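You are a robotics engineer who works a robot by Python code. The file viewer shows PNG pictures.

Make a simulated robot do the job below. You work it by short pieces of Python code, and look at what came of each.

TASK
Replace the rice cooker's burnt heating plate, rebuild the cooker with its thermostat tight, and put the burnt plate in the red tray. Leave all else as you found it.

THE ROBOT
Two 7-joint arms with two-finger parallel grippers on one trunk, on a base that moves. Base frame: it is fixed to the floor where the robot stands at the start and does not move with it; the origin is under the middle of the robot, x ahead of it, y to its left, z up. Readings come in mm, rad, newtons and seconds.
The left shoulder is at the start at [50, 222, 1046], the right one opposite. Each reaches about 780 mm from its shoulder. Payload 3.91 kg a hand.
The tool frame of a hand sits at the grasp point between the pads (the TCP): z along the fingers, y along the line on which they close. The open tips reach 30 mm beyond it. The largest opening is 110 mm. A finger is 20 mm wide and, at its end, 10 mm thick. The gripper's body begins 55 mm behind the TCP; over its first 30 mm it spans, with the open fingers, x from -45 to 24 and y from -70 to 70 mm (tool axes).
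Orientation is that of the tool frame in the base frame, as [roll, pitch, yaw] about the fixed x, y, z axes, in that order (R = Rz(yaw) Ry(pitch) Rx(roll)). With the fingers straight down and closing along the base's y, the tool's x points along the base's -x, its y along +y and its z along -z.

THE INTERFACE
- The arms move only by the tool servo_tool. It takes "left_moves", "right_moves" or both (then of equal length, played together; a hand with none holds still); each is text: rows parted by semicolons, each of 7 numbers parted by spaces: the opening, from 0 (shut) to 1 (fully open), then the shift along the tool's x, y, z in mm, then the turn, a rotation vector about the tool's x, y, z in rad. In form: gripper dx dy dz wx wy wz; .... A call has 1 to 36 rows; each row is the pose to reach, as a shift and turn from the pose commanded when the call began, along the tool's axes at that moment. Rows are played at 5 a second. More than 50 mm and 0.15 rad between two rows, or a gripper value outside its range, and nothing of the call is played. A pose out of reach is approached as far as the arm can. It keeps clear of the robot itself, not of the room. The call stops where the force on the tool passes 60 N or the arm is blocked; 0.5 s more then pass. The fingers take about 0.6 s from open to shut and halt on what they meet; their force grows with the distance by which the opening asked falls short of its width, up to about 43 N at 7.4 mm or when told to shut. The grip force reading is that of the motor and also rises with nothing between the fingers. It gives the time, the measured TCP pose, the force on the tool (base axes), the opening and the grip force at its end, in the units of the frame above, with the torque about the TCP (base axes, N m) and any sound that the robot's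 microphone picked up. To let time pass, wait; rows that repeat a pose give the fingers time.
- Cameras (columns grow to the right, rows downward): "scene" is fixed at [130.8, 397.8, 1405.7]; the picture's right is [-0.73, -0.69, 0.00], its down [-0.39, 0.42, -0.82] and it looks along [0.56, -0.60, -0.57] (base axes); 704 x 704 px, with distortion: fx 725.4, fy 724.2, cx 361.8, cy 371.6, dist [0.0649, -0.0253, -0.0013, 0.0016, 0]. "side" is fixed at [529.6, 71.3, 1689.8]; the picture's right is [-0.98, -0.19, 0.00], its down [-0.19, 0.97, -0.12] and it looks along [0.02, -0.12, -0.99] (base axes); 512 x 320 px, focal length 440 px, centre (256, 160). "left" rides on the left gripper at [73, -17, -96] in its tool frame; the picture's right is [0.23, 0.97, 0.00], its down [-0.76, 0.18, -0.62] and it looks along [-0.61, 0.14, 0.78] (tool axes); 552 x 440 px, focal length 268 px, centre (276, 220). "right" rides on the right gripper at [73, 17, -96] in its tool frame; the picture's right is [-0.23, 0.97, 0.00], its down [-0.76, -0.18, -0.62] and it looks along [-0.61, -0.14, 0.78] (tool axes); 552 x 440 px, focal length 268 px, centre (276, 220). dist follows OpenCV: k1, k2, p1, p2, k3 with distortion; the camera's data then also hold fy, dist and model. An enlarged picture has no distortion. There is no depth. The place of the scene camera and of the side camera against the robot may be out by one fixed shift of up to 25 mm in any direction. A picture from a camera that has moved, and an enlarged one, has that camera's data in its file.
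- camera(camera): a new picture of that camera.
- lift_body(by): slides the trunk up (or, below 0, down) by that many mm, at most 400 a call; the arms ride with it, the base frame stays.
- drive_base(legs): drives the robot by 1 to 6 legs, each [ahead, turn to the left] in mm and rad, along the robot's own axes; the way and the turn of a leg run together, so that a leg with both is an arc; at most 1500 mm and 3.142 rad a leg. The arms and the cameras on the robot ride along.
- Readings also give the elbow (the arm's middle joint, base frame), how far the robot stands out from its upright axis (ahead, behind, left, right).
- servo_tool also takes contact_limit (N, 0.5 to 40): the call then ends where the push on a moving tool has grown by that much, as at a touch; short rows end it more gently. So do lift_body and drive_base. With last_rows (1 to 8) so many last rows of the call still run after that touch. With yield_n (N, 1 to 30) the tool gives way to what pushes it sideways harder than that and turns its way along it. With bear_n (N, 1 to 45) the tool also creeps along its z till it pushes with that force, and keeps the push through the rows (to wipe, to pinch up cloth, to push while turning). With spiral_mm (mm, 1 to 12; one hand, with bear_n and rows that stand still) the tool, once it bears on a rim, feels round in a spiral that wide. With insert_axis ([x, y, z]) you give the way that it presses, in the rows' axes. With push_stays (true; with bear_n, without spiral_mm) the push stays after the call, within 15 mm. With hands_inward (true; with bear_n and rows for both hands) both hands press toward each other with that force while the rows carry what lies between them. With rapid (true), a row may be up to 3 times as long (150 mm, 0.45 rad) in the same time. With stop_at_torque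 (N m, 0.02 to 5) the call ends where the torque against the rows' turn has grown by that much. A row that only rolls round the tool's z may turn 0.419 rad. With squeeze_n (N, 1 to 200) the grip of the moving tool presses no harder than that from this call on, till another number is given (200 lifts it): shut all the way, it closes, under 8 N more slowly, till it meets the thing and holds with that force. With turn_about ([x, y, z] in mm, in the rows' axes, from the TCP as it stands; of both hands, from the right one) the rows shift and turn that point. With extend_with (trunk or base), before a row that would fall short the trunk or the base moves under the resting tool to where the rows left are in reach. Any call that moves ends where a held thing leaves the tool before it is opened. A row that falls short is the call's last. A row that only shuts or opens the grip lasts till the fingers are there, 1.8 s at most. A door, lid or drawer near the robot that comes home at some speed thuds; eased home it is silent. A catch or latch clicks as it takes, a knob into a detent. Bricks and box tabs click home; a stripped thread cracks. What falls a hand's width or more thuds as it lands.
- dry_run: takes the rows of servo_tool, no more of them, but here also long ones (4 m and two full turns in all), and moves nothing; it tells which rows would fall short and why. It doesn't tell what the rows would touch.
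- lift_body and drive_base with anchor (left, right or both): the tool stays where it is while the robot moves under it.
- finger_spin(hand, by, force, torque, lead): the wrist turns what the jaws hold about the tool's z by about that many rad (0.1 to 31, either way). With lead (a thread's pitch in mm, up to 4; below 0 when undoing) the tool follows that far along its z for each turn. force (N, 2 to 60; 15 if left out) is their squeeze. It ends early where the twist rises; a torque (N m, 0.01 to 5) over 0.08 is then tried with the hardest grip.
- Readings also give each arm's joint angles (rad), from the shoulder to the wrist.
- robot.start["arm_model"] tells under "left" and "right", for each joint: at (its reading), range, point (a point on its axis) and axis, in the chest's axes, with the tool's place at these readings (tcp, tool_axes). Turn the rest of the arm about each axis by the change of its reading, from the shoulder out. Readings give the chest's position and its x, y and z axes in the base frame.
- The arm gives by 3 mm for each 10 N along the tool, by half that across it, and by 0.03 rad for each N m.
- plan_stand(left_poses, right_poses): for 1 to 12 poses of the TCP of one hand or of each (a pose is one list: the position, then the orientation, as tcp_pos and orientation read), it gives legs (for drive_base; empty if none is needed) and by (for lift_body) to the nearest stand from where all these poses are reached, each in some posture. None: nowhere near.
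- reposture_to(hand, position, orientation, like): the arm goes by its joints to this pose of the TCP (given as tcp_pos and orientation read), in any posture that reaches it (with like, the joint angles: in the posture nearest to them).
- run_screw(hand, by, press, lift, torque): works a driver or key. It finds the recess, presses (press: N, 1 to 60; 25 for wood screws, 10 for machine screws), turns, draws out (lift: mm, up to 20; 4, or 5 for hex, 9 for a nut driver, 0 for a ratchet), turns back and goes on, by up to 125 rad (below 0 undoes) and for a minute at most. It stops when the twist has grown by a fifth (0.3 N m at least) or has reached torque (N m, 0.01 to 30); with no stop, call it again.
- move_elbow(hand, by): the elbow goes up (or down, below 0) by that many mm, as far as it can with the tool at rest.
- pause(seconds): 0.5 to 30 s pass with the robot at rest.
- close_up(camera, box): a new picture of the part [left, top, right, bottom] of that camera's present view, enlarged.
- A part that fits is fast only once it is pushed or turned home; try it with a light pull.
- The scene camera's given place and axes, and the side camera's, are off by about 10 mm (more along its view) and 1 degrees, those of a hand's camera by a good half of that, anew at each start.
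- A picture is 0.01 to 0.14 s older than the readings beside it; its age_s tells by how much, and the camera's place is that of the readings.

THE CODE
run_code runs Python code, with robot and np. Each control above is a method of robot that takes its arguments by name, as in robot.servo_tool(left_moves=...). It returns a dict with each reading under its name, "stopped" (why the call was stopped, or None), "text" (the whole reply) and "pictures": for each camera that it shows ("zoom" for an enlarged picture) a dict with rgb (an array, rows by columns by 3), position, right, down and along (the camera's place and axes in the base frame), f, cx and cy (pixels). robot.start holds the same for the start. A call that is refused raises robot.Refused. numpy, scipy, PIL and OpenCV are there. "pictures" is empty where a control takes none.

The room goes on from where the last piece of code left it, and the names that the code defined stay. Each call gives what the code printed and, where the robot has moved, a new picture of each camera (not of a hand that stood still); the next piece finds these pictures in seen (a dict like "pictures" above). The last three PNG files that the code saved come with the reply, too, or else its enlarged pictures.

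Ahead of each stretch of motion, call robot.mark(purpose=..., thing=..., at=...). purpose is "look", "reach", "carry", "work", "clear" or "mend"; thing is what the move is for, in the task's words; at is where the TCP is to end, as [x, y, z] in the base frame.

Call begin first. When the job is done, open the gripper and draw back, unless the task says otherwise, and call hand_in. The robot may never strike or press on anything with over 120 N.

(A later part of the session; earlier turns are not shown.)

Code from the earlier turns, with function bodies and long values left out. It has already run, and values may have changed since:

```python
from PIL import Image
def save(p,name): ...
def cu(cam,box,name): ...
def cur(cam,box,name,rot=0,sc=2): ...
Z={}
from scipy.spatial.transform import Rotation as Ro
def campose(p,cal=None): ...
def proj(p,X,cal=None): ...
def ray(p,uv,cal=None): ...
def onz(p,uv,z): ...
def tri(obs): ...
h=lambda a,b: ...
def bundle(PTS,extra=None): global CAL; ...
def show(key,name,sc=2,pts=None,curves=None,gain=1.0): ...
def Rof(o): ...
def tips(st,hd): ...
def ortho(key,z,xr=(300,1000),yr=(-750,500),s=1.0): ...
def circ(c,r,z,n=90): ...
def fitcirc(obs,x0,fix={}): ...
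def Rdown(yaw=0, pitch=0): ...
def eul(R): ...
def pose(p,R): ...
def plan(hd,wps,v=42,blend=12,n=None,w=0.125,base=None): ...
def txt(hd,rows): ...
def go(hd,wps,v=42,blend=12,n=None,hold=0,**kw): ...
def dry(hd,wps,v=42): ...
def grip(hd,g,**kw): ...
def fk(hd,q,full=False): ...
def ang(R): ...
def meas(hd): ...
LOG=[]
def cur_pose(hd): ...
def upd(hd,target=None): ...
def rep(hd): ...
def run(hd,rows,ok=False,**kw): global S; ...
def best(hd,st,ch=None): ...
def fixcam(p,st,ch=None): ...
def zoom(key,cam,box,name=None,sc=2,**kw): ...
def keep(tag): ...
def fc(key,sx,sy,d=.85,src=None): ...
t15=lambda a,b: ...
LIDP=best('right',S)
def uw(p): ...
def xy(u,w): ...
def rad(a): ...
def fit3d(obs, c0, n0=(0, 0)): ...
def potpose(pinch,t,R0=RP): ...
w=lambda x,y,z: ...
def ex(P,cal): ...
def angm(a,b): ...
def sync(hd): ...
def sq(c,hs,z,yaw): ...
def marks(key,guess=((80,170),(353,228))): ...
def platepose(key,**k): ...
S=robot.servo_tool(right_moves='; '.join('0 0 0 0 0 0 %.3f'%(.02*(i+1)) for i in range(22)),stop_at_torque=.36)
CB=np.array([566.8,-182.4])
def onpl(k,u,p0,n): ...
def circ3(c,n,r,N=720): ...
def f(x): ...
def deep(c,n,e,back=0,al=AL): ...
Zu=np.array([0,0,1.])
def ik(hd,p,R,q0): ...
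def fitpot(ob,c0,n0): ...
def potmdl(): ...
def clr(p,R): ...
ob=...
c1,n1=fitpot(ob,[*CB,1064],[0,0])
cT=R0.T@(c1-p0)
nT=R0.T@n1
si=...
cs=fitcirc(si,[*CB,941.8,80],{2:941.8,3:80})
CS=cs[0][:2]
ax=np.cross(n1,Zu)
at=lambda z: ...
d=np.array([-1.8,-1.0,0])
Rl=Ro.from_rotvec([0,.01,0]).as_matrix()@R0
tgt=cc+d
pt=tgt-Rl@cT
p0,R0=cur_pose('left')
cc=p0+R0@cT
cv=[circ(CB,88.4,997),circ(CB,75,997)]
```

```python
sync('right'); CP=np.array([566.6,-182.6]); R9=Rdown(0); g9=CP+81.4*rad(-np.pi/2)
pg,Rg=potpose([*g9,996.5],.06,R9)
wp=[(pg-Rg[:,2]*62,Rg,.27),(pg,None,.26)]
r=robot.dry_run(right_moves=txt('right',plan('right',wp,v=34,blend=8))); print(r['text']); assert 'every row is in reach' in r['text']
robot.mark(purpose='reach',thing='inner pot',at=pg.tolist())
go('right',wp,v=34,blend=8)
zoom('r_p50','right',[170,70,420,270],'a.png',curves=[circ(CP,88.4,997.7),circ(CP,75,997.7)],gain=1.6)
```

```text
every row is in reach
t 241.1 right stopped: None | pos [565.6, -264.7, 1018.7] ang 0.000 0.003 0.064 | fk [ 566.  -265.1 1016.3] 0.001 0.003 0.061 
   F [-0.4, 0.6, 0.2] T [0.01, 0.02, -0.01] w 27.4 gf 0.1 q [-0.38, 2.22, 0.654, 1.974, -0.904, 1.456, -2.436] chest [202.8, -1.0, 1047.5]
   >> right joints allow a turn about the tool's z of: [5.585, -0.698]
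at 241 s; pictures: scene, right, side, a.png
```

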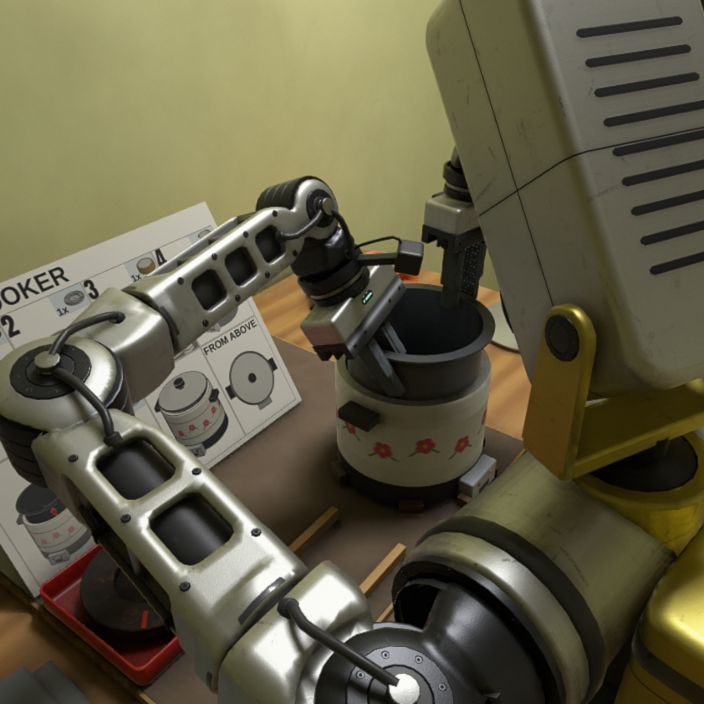

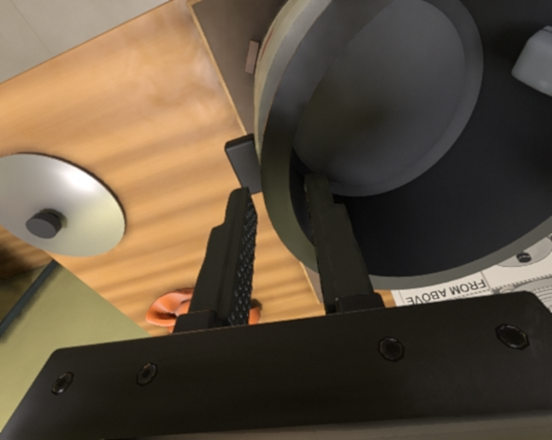

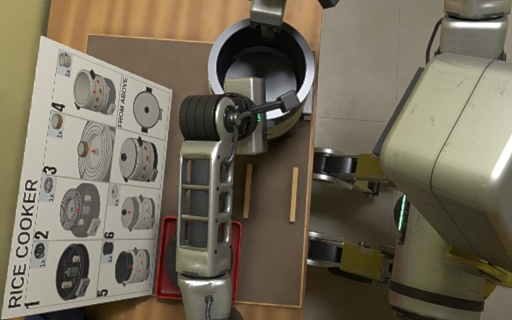

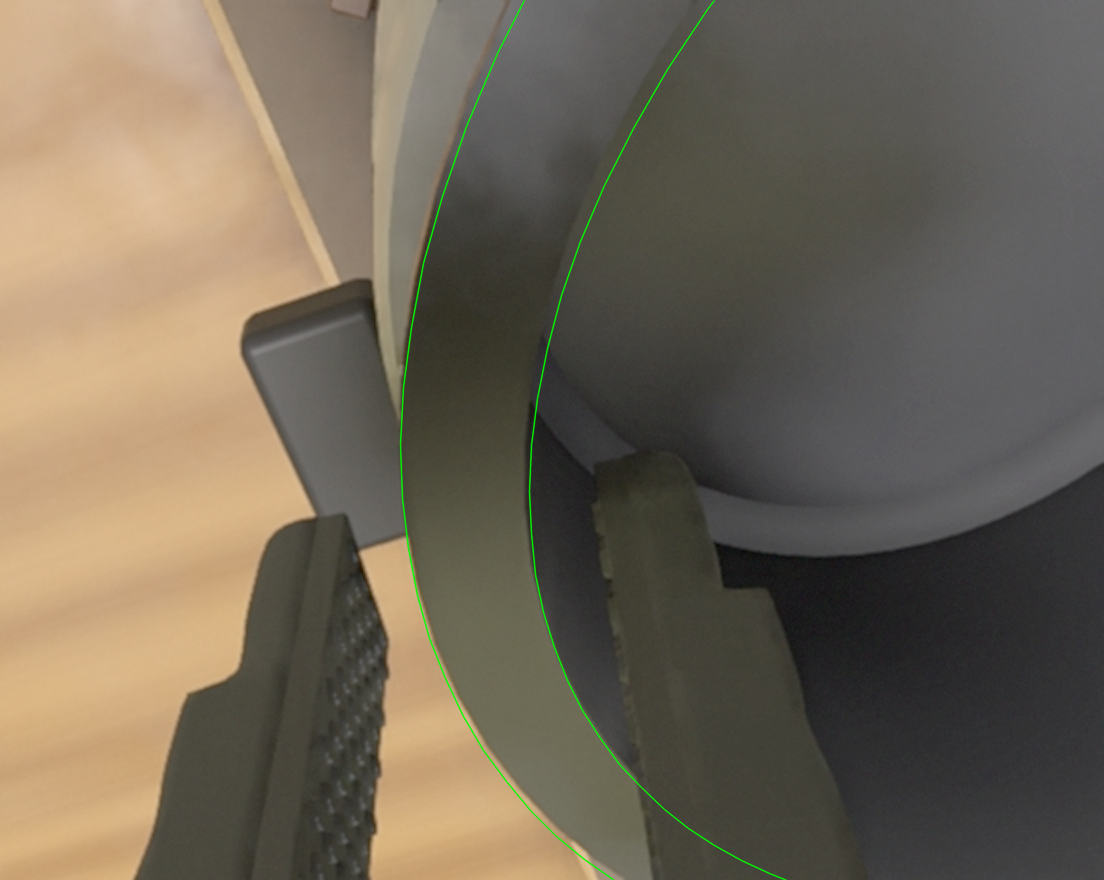

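```python
keep('50')
p,R=cur_pose('right'); q=p+[-.7,0,-.8]
run('right',[(.2,q,R),(0,q,R),(0,q,R)])
assert 12<S['right_width']<15.5
sync('left'); p,R=cur_pose('left')
robot.mark(purpose='clear',thing='inner pot',at=[590,110,1040])
grip('left',.29)
print('right',S['right_wrist_force'],S['right_torque'],S['right_width'])
assert 12<S['right_width']<15.5
go('left',[(p-R[:,2]*78,None,None),([590,110,1040],Rdown(.12),.6)],v=26,blend=8)
print('right',S['right_wrist_force'],S['right_torque'],S['right_width'])
zoom('sc_p51','scene',[320,260,510,450],'a.png',1.5,curves=cv,gain=1.6)
```

```text
t 242.0 right stopped: None | pos [567.0, -264.9, 1016.9] ang 0.006 0.003 0.063 | fk [ 565.3 -265.5 1015.9] 0.007 0.005 0.063 
   F [0.2, 0.9, 0.2] T [0.01, -0.04, 0.21] w 13.4 gf 43.0 q [-0.379, 2.217, 0.653, 1.976, -0.904, 1.457, -2.442] chest [202.9, -1.0, 1047.5]
   >> left_mean force: [0.17, -1.27, -2.96]
   >> right_mean force: [-0.59, 0.69, 0.11]
   >> right joints allow a turn about the tool's z of: [5.585, -0.698]
t 242.7 left stopped: None | pos [540.4, -109.5, 983.5] ang 0.240 0.370 -0.337 | fk [ 541.  -109.1  983. ] 0.239 0.369 -0.334 
   F [0.3, 0.7, -0.7] T [0.0, 0.0, -0.01] w 31.7 gf 0.0 q [1.77, 0.084, -1.468, 1.471, -0.963, 1.449, -1.552] chest [202.9, -1.0, 1047.5]
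   >> left_mean force: [0.33, -0.03, -0.41]
   >> right_mean force: [0.0, 0.69, 0.08]
   >> left joints allow a turn about the tool's z of: [1.571, -5.411]
right [0.2, 1.4, -0.2] [-0.15, -0.01, -0.01] 13.3
t 245.8 left stopped: None | pos [591.1, 111.0, 1039.9] ang 0.123 0.005 0.004 | fk [ 589.2  110.4 1039.2] 0.123 0.003 0.002 
   F [0.1, -0.6, -1.3] T [-0.01, 0.0, 0.01] w 64.7 gf 0.1 q [1.995, 0.586, -1.48, 1.782, -1.145, 1.806, -1.756] chest [202.3, -0.1, 1048.7]
   >> left joints allow a turn about the tool's z of: [1.222, -5.236]
right [0.2, 1.1, 0.0] [-0.16, -0.01, -0.03] 13.3
at 246 s; pictures: scene, right, left, side, a.png
```

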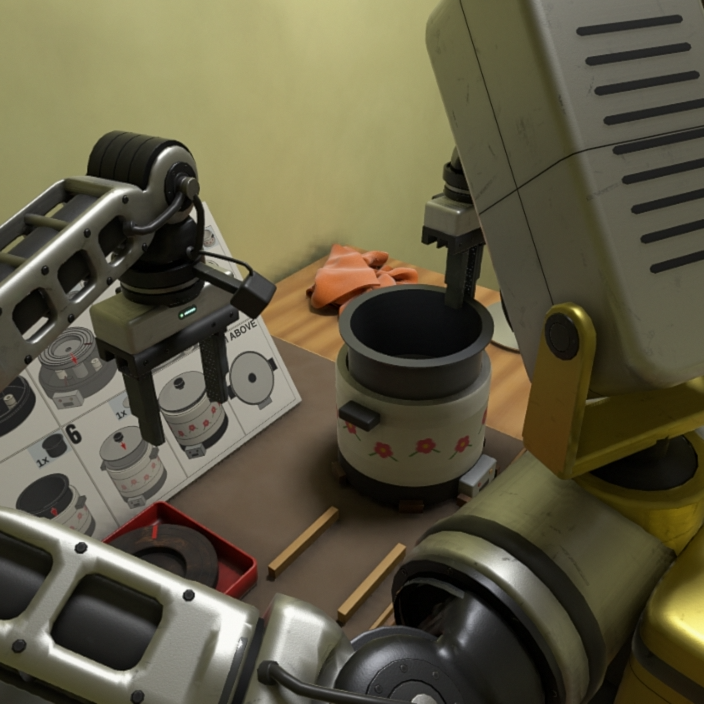

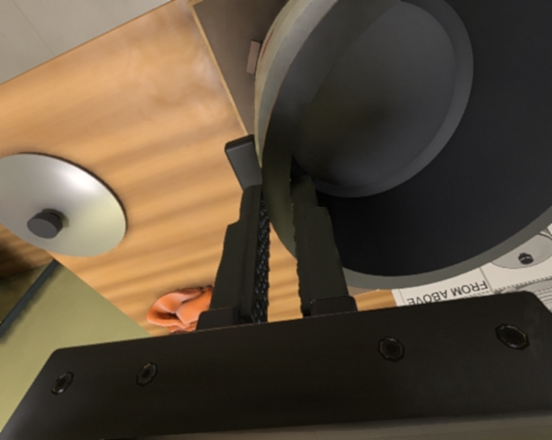

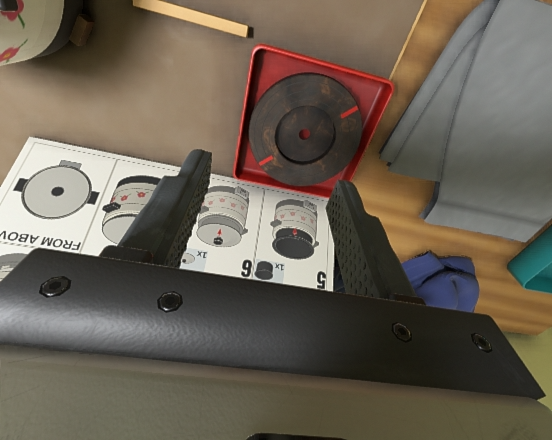

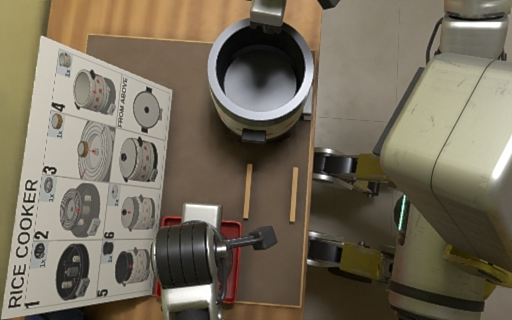

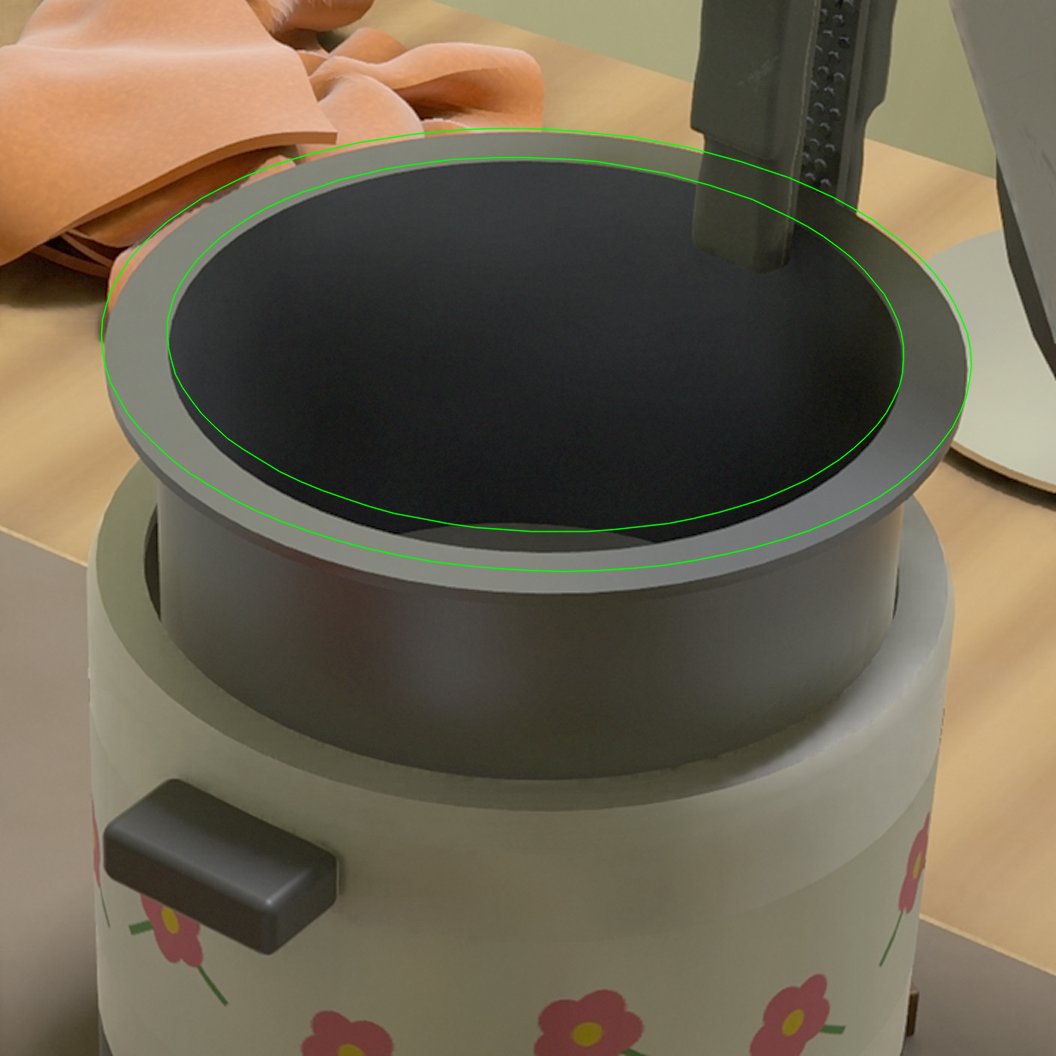

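```python
sync('right'); g9b=g9+[0,.8]
robot.mark(purpose='carry',thing='inner pot',at=[566,-265,974])
go('right',[(*potpose([*g9b,984],.095,R9),None),(*potpose([*g9b,949],.095,R9),None)],v=3.6,blend=0,contact_limit=5,ok=True)
cv=[circ(CB,88.4,954.7),circ(CB,75,954.7)]
zoom('sc_p52','scene',[325,300,505,440],'a.png',1.5,curves=cv,gain=1.8)
```

```text
t 249.5 right stopped: stopped in row 16 (right hand): the force on the tool changed by as much as was asked; the commanded pose now lies on the row's line, as far along as the tool got | pos [566.1, -264.5, 975.4] ang 0.002 -0.005 0.096 | fk [ 567.3 -265.4  972.9] 0.001 -0.005 0.096 
   F [0.7, -0.5, 0.4] T [-0.08, -0.02, -0.02] w 13.0 gf 43.3 q [-0.438, 2.169, 0.604, 2.044, -0.983, 1.337, -2.421] chest [202.1, -0.1, 1048.6]
   >> right joints allow a turn about the tool's z of: [5.76, -0.698]
   >> stopped in row 16 (right hand): the force on the tool changed by as much as was asked; the commanded pose now lies on the row's line, as far along as the tool got
at 249 s; pictures: scene, right, side, a.png
```

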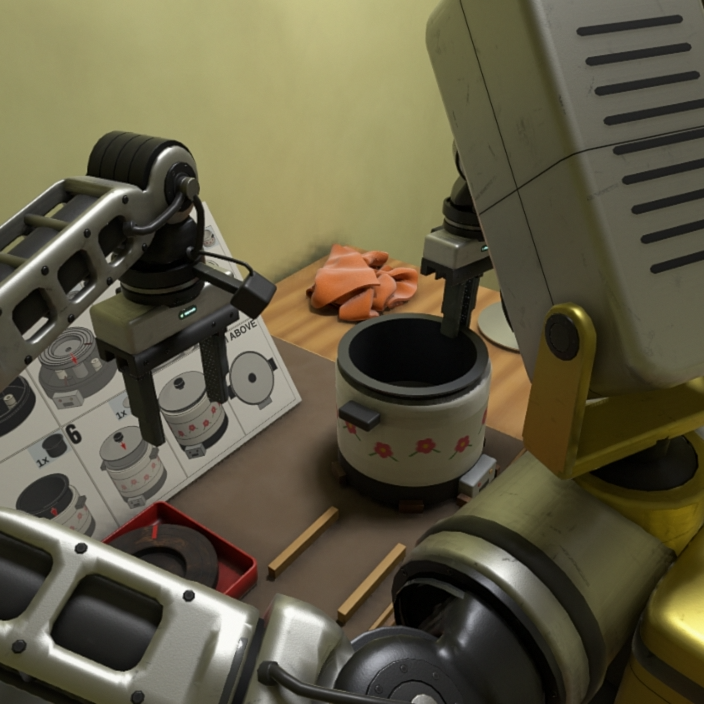

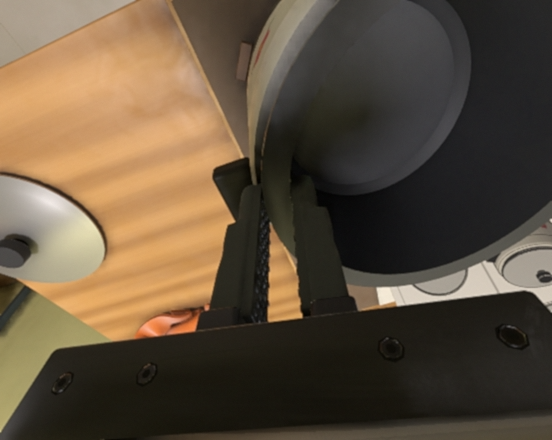

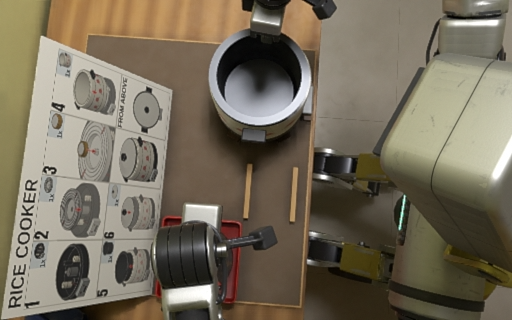

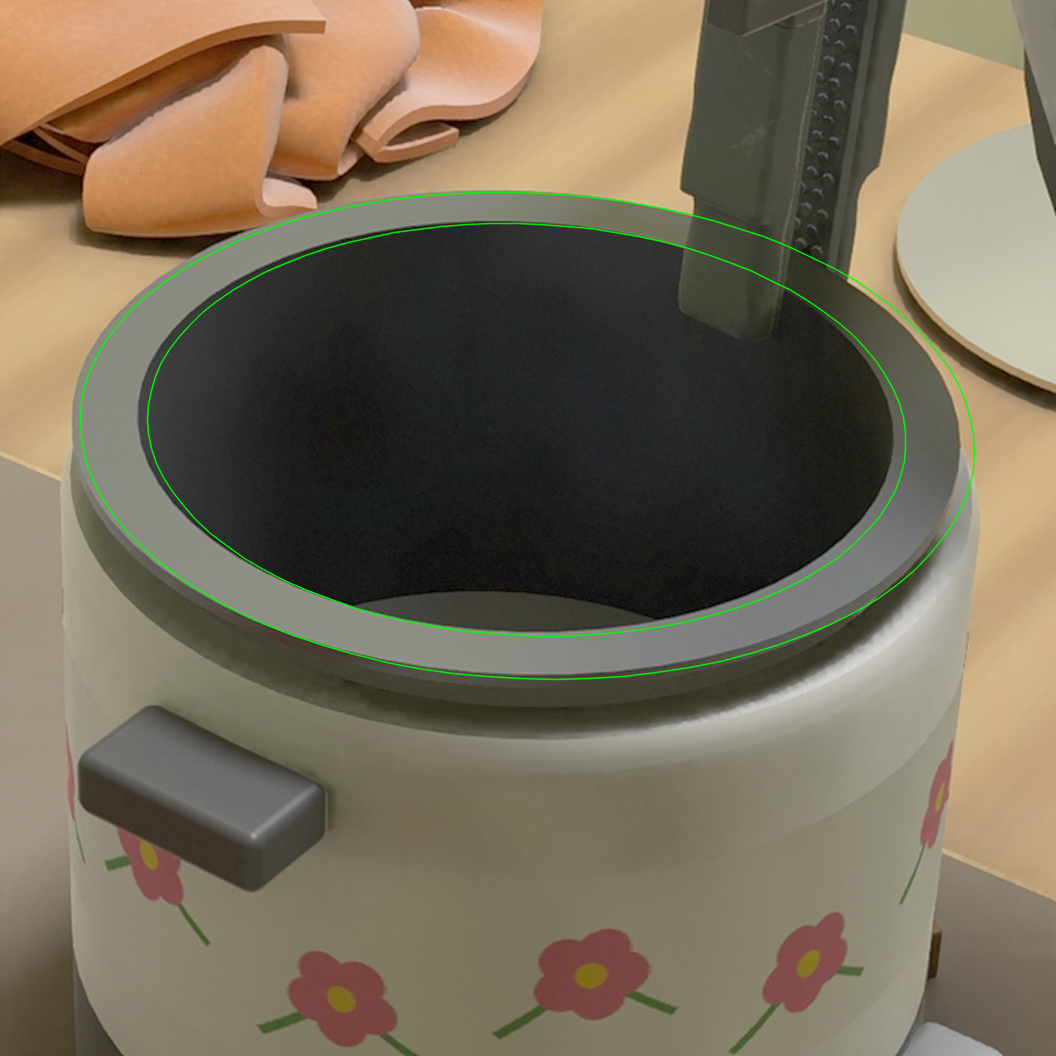

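```python
sync('right'); p,R=cur_pose('right'); q=p+[-2.2,-.6,0]
run('right',[(0,p+[-1.2,-.3,.7],R),(0,q+[0,0,.5],R),(0,q,R)])
robot.mark(purpose='clear',thing='inner pot',at=[565,-268,1015])
grip('right',.25)
lp=LIDP[0].copy(); lp[2]=835.0; RLD=Rdown(-1.1); print(lp)
robot.mark(purpose='reach',thing='rice cooker lid',at=lp.tolist())
wp=[(q-R[:,2]*42,None,None),([605,-440,985],Rdown(-.75),.45),([*lp[:2],890],RLD,.52),(lp,None,None)]
dry('right',wp)
go('right',wp,v=36,blend=9)
zoom('r_k53','right',[160,110,400,300],'a.png',curves=[circ(lp,16.9,823.5)],gain=1.6)
zoom('sc_p53','scene',[325,300,505,440],'b.png',1.5,curves=cv,gain=1.8)
zoom('sd_p53','side',[160,10,368,150],'c.png',2,curves=cv)
```

```text
t 250.1 right stopped: None | pos [565.4, -263.8, 974.9] ang -0.000 -0.005 0.094 | fk [ 564.7 -265.4  973. ] -0.002 -0.005 0.096 
   F [0.8, 0.2, 0.1] T [-0.08, 0.03, -0.01] w 13.0 gf 42.8 q [-0.429, 2.164, 0.6, 2.054, -0.984, 1.339, -2.414] chest [202.1, -0.1, 1048.7]
   >> right joints allow a turn about the tool's z of: [5.76, -0.698]
t 250.7 right stopped: None | pos [565.2, -263.8, 974.9] ang -0.000 -0.005 0.094 | fk [ 564.7 -265.4  973. ] -0.002 -0.005 0.096 
   F [-1.1, -0.2, -0.2] T [0.0, -0.04, 0.03] w 27.1 gf 0.0 q [-0.429, 2.164, 0.6, 2.054, -0.984, 1.339, -2.414] chest [202.1, -0.1, 1048.7]
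   >> left_mean force: [0.23, 0.09, 0.0]
   >> right_mean force: [0.43, -0.04, -0.03]
   >> right joints allow a turn about the tool's z of: [5.76, -0.698]
[ 640.5 -581.8  835. ]
15 every row is in reach
t 254.4 right stopped: None | pos [638.9, -581.6, 833.4] ang -1.098 0.001 0.005 | fk [ 640.  -582.7  831.8] -1.096 0.002 0.004 
   F [1.2, -0.5, 0.1] T [-0.04, -0.01, 0.0] w 55.4 gf 0.0 q [-0.981, 2.072, 0.391, 1.023, -0.962, 1.208, -2.374] chest [202.0, -0.1, 1048.7]
   >> right joints allow a turn about the tool's z of: [5.76, -0.698]
at 254 s; pictures: scene, right, side, a.png, b.png, c.png
```

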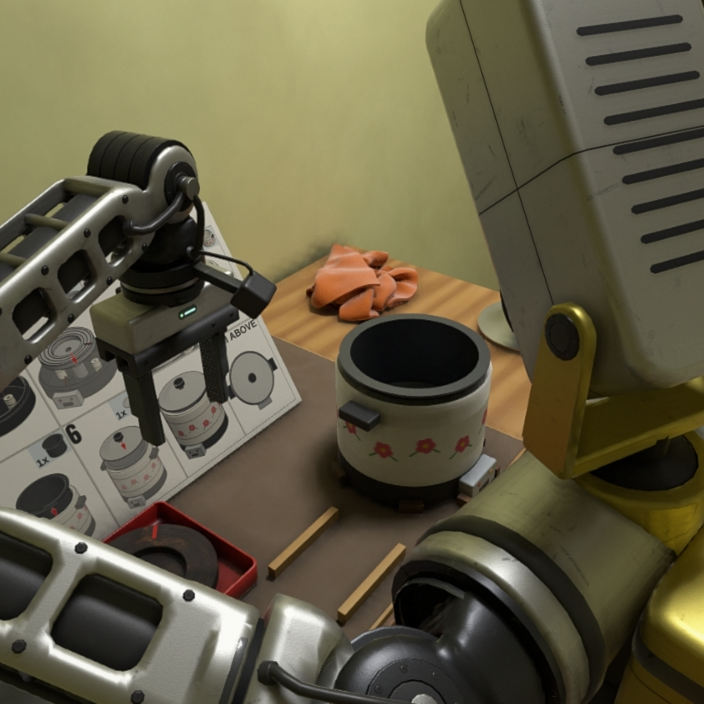

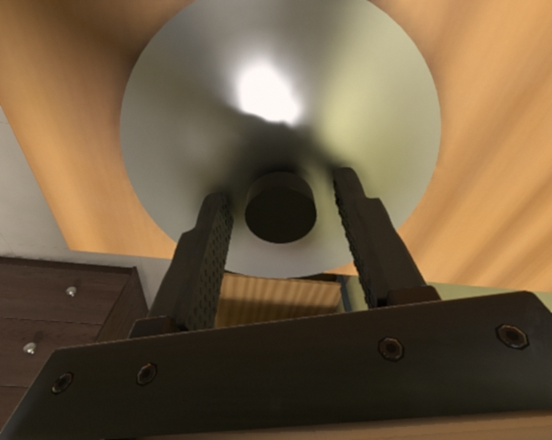

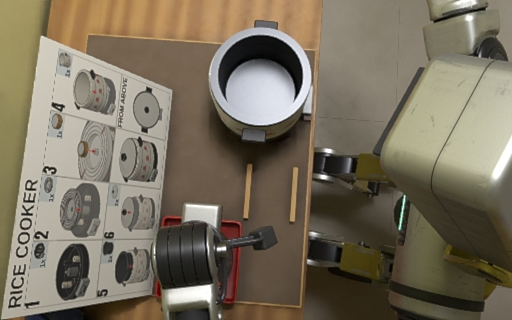

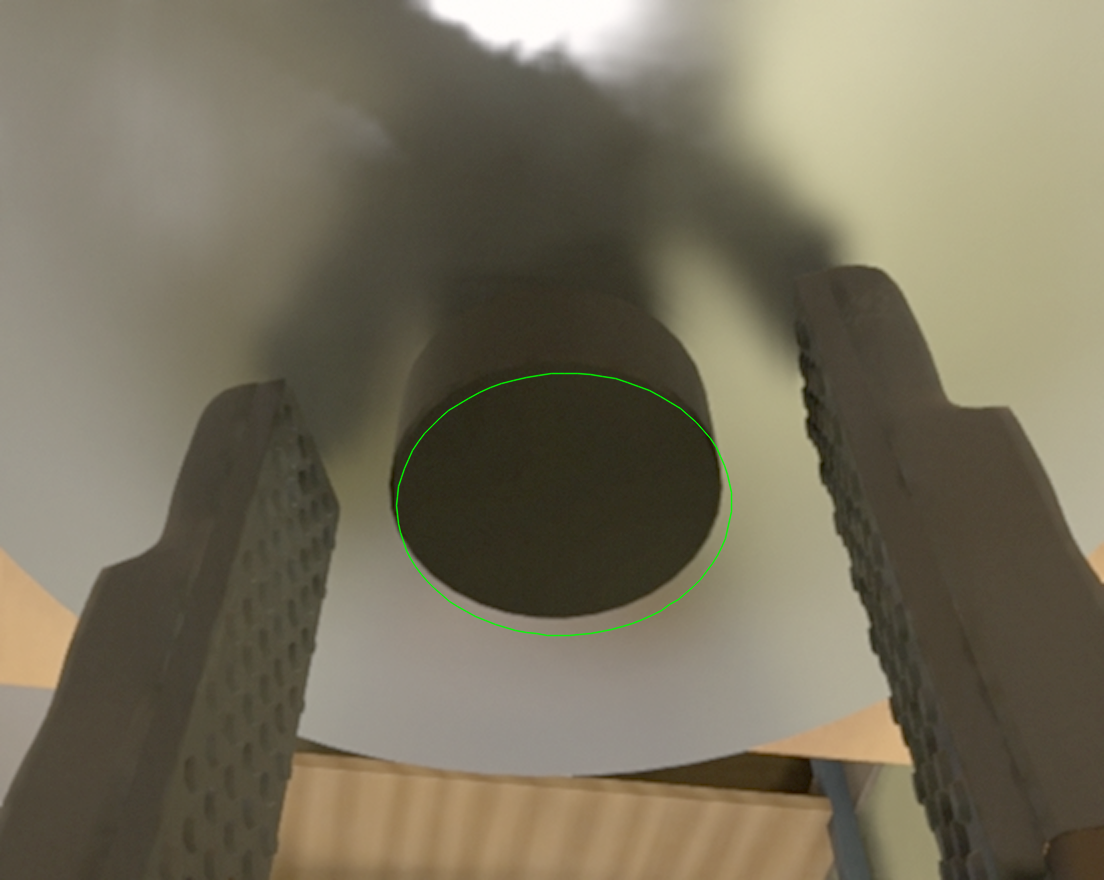

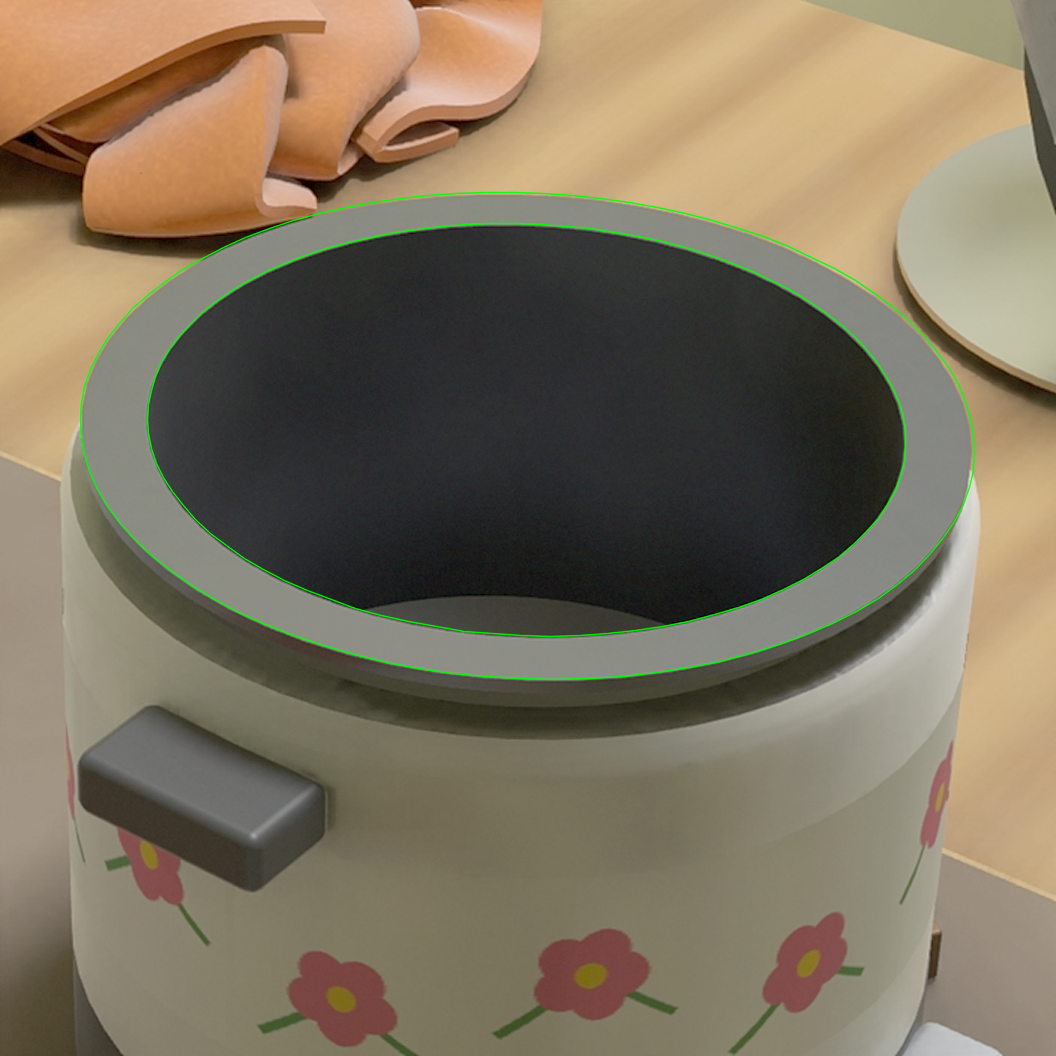

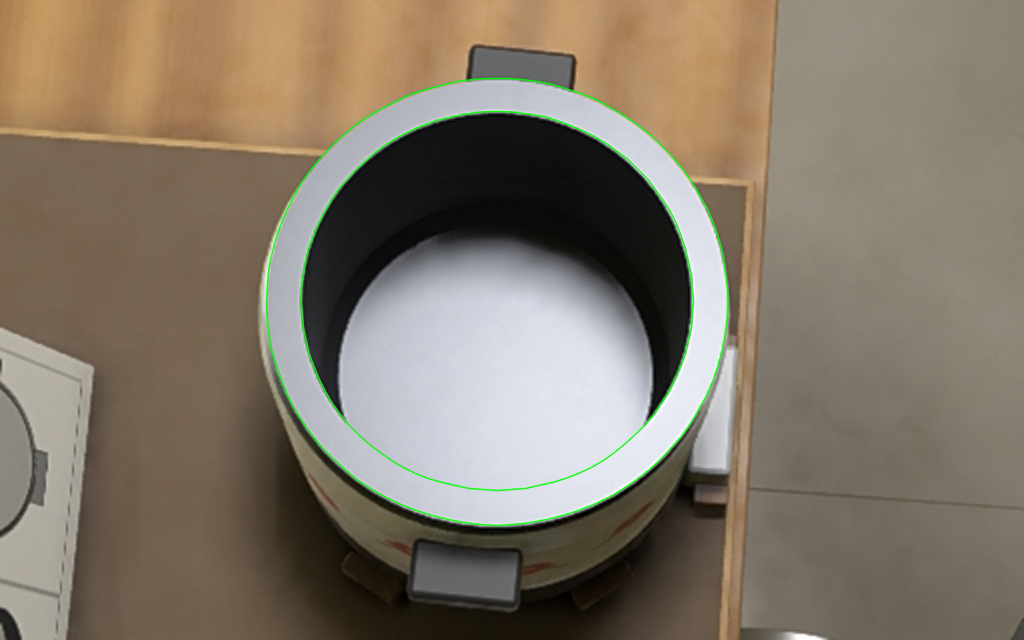

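```python
kf=fitcirc([('r_k53',h(*u)) for u in [(390,487),(722,483),(555,617),(430,571),(682,568)]],[640,-582,823,16.9],{3:16.9}); print(kf)
sync('right'); p,R=cur_pose('right'); q=np.array([*kf[0][:2],p[2]]); print(q-p); assert np.linalg.norm(q-p)<4
run('right',[(.38,q,RLD),(0,q,RLD),(0,q,RLD)])
robot.mark(purpose='carry',thing='rice cooker lid',at=[567,-182,1002])
wp=[(q+[0,0,45],None,None),([612,-440,1010],Rdown(-.8),None),([595,-350,1030],Rdown(-.6),None),([*CB,1030],Rdown(-.2),None),([*CB,1017],None,None)]
dry('right',wp)
go('right',wp,v=28,blend=9)
zoom('sc_l54','scene',[325,280,505,440],'a.png',1.5,curves=[circ(CB,16.9,1007.5),circ(CB,86.5,972)],gain=1.5)
zoom('sd_l54','side',[160,10,368,150],'b.png',2,curves=[circ(CB,86.5,972)])
zoom('r_k54','right',[160,110,400,300],'c.png',curves=[circ(CB,16.9,1007.5)],gain=1.6)
```

```text
(array([ 639.5, -581.2,  821.4,   16.9]), 0.07)
[-0.1  1.1  0. ]
t 255.2 right stopped: None | pos [641.1, -580.4, 833.4] ang -1.108 -0.003 0.002 | fk [ 639.9 -581.7  831.9] -1.108 -0.003 0.001 
   F [0.5, 0.1, 0.2] T [0.08, -0.01, -0.04] w 33.0 gf 42.9 q [-0.969, 2.068, 0.384, 1.038, -0.969, 1.199, -2.354] chest [202.2, -0.2, 1048.7]
   >> left_mean force: [0.14, 0.06, 0.17]
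   >> right_mean force: [-0.13, -0.47, -0.05]
   >> right joints allow a turn about the tool's z of: [5.76, -0.698]
15 every row is in reach
t 259.9 right stopped: None | pos [566.6, -181.2, 1017.6] ang -0.200 0.001 -0.005 | fk [ 565.8 -181.7 1016.2] -0.198 0.001 -0.006 
   F [-0.7, 0.3, -1.1] T [-0.02, 0.02, 0.0] w 33.0 gf 43.0 q [-0.569, 2.423, 0.916, 1.983, -0.888, 1.424, -1.981] chest [202.9, 0.3, 1046.9]
   >> right joints allow a turn about the tool's z of: [5.061, -1.047]
at 260 s; pictures: scene, right, side, a.png, b.png, c.png
```

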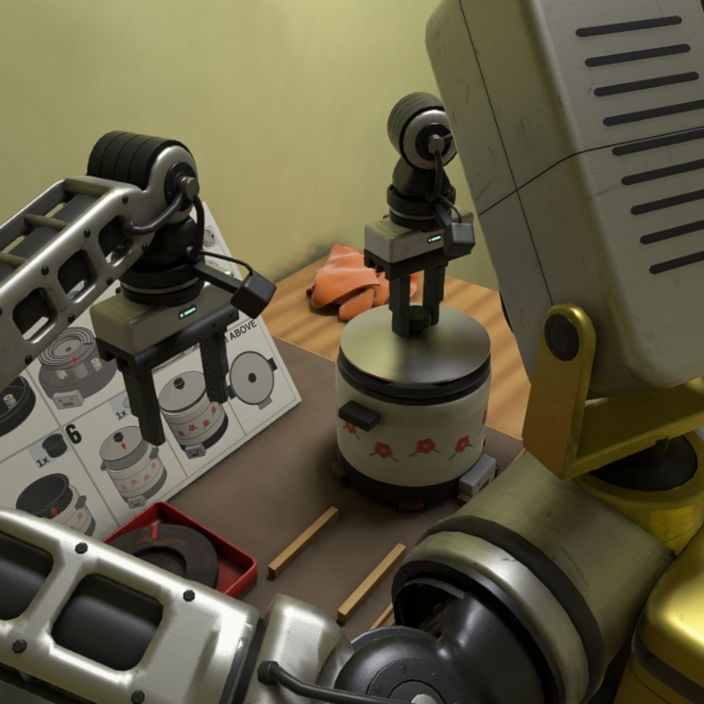

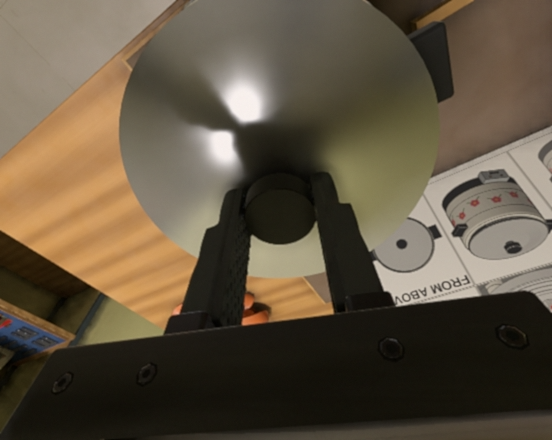

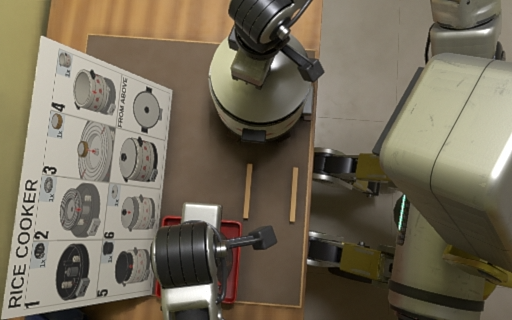

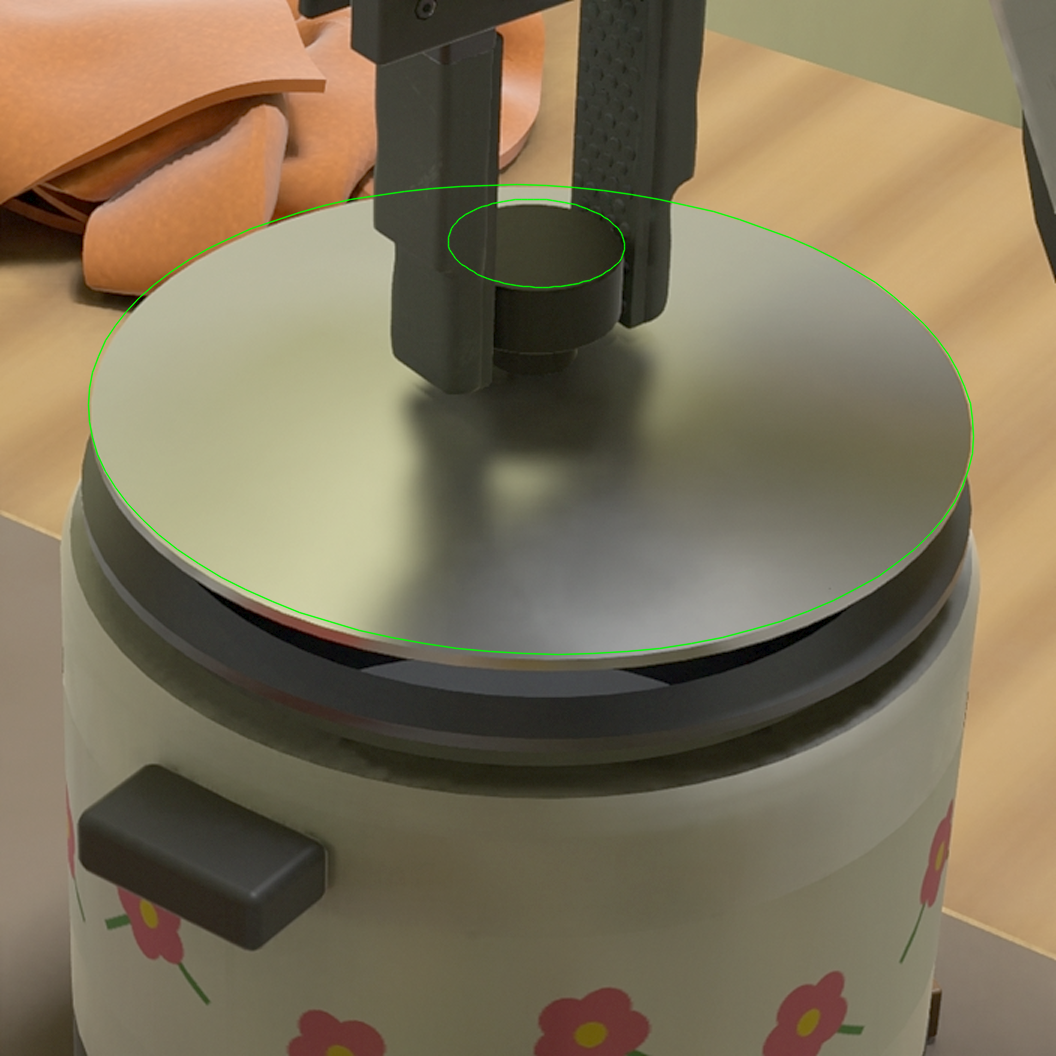

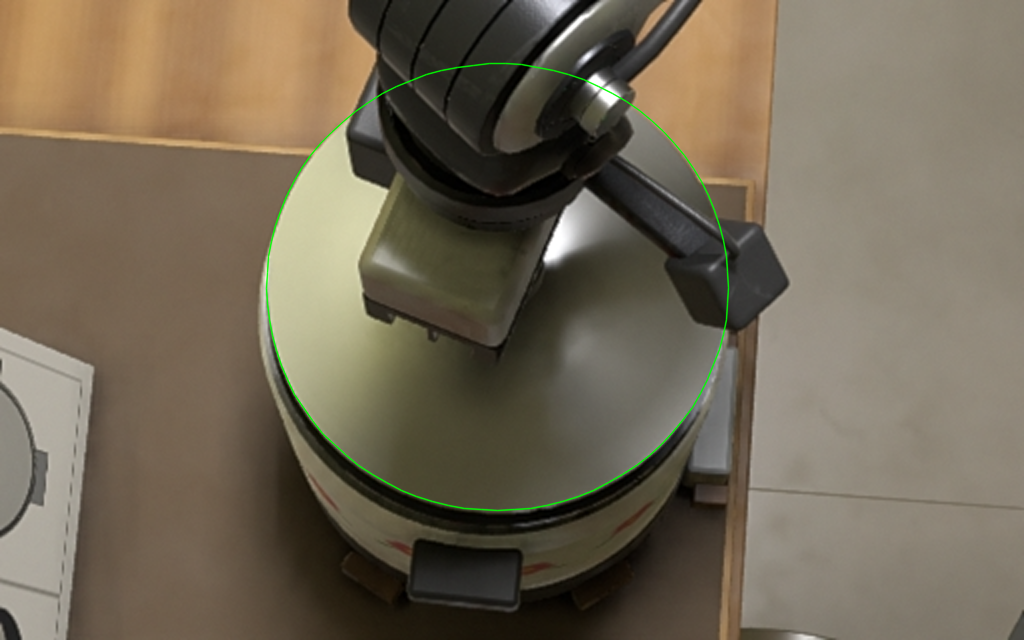

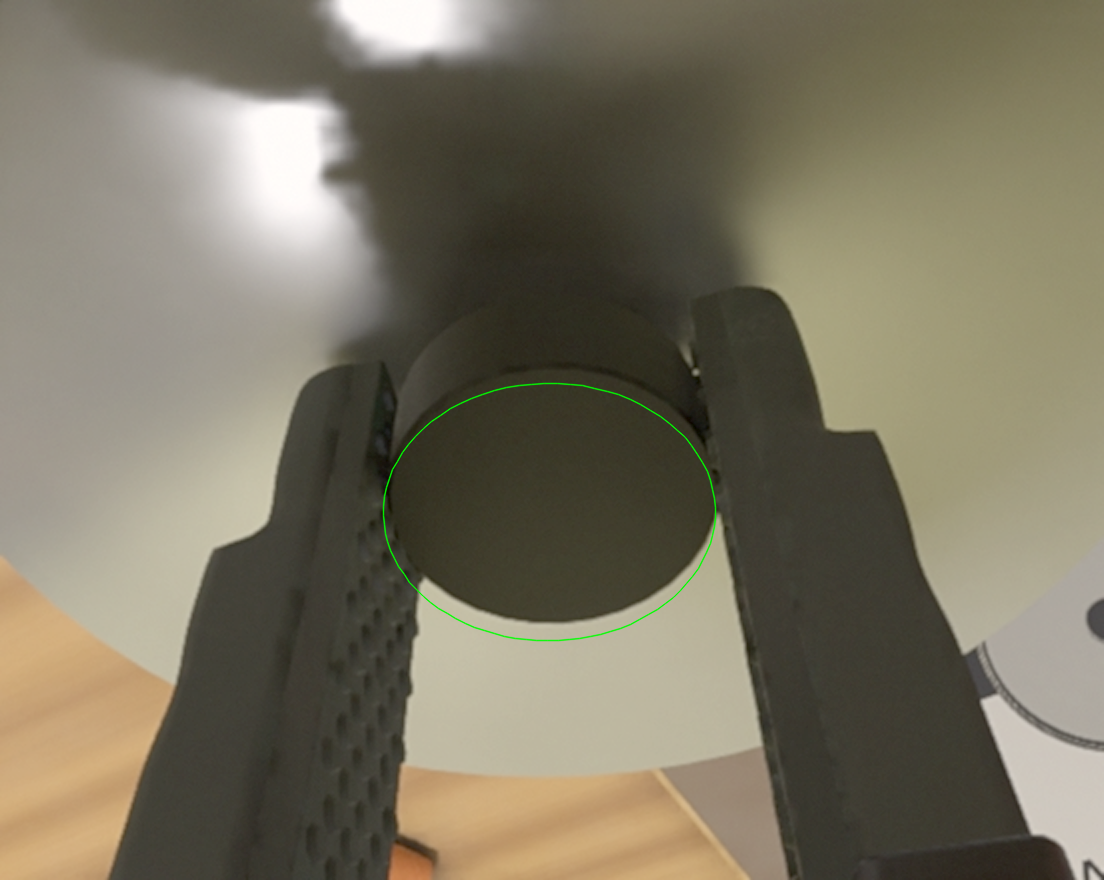

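```python
sync('right'); p,R=cur_pose('right')
go('right',[([p[0]+.4,p[1]-.3,998.5],R,None)],v=2.4,contact_limit=4,ok=True)
zoom('sc_l55','scene',[325,300,445,440])
Image.fromarray(np.hstack([Z['sc_cook1']['rgb'],Z['sc_l55']['rgb']])).save('a.png')
```

```text
t 262.4 right stopped: stopped in row 10 (right hand): the force on the tool changed by as much as was asked; the commanded pose now lies on the row's line, as far along as the tool got | pos [567.4, -182.5, 1003.0] ang -0.199 0.001 0.001 | fk [ 567.1 -182.3 1002.4] -0.200 -0.002 0.002 
   F [-0.2, -0.2, -1.6] T [0.01, 0.0, -0.02] w 33.0 gf 42.9 q [-0.588, 2.414, 0.899, 2.007, -0.915, 1.384, -1.972] chest [202.9, 0.3, 1046.9]
   >> right joints allow a turn about the tool's z of: [5.061, -1.222]
   >> stopped in row 10 (right hand): the force on the tool changed by as much as was asked; the commanded pose now lies on the row's line, as far along as the tool got
at 262 s; pictures: scene, right, side, a.png
```

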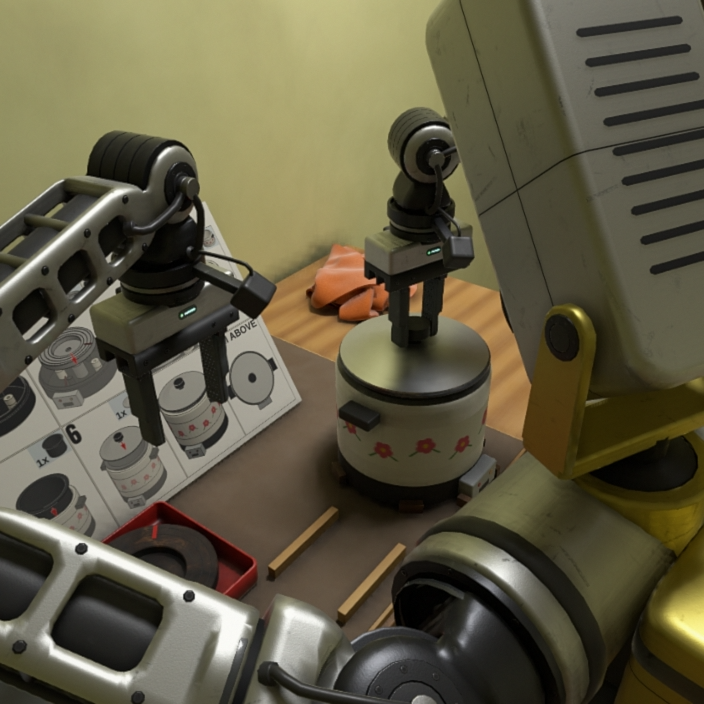

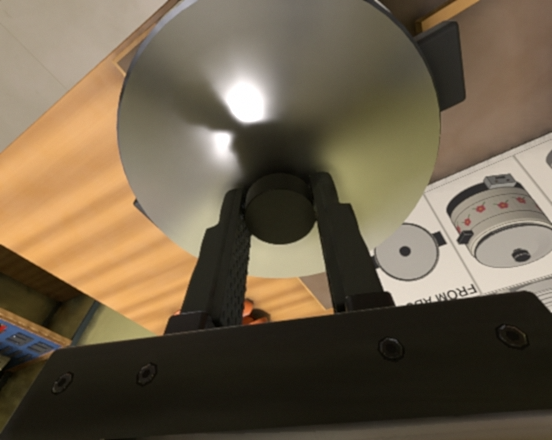

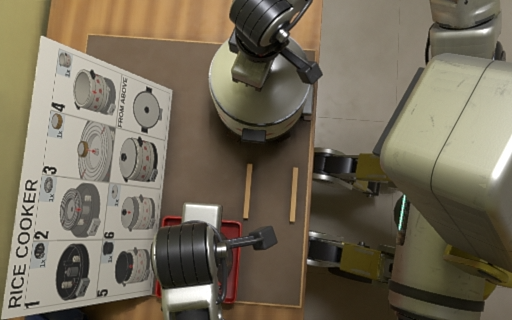

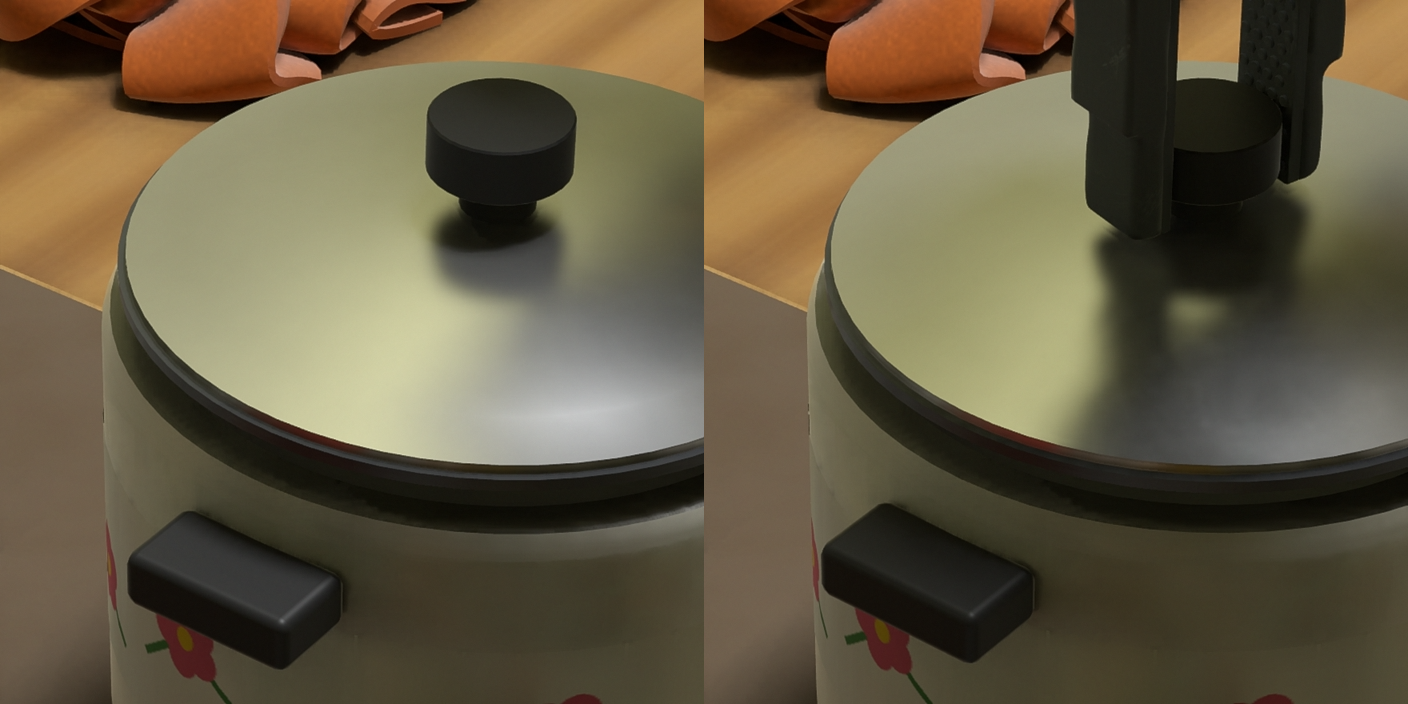

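```python
sync('right'); p,R=cur_pose('right')
robot.mark(purpose='clear',thing='rice cooker lid',at=[540,-400,1090])
grip('right',.52)
go('right',[(p+[0,0,60],None,None),([540,-400,1090],Rdown(-.6),.8)],v=36,blend=10)
zoom('sc_end','scene',[320,300,540,520]); zoom('sd_end','side',[160,10,368,150]); zoom('sd_end2','side',[140,140,340,310]); zoom('l_end','left',[200,20,440,210])
Image.fromarray(np.hstack([Z['sc_cook']['rgb'],Z['sc_end']['rgb']])).save('a.png')
Image.fromarray(np.vstack([np.hstack([Z['sd_cook']['rgb'],Z['sd_end']['rgb']]),np.hstack([Z['sd_plate']['rgb'],Z['sd_end2']['rgb']])])).save('b.png')
show('l_end','c.png',1.5)
print([ (l['clock'],[t for t in l['text'].split('\n') if 'heard' in t]) for hd,l in LOG if 'heard' in l['text']])
```

```text
t 262.9 right stopped: None | pos [567.4, -182.5, 1003.1] ang -0.199 0.001 0.001 | fk [ 567.  -182.3 1001.8] -0.198 -0.000 0.002 
   F [-1.0, 0.1, -0.6] T [0.02, 0.01, 0.0] w 57.8 gf 0.0 q [-0.59, 2.414, 0.899, 2.007, -0.915, 1.384, -1.974] chest [202.8, 0.3, 1046.9]
   >> left_mean force: [0.1, 0.21, -0.06]
   >> right_mean force: [-0.06, 0.19, -0.68]
   >> right joints allow a turn about the tool's z of: [5.061, -1.222]
t 265.3 right stopped: None | pos [539.9, -398.2, 1090.2] ang -0.601 -0.002 -0.004 | fk [ 538.8 -399.3 1089.7] -0.599 -0.001 -0.004 
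   F [-0.6, -0.5, -0.7] T [0.0, 0.0, 0.0] w 86.7 gf 0.2 q [-0.066, 2.032, 0.499, 1.738, -1.026, 1.866, -2.159] chest [202.8, 0.3, 1046.8]
   >> right joints allow a turn about the tool's z of: [5.411, -0.873]
[(9.5, ['heard: thud'])]
at 265 s; pictures: scene, right, side, a.png, b.png, c.png
```

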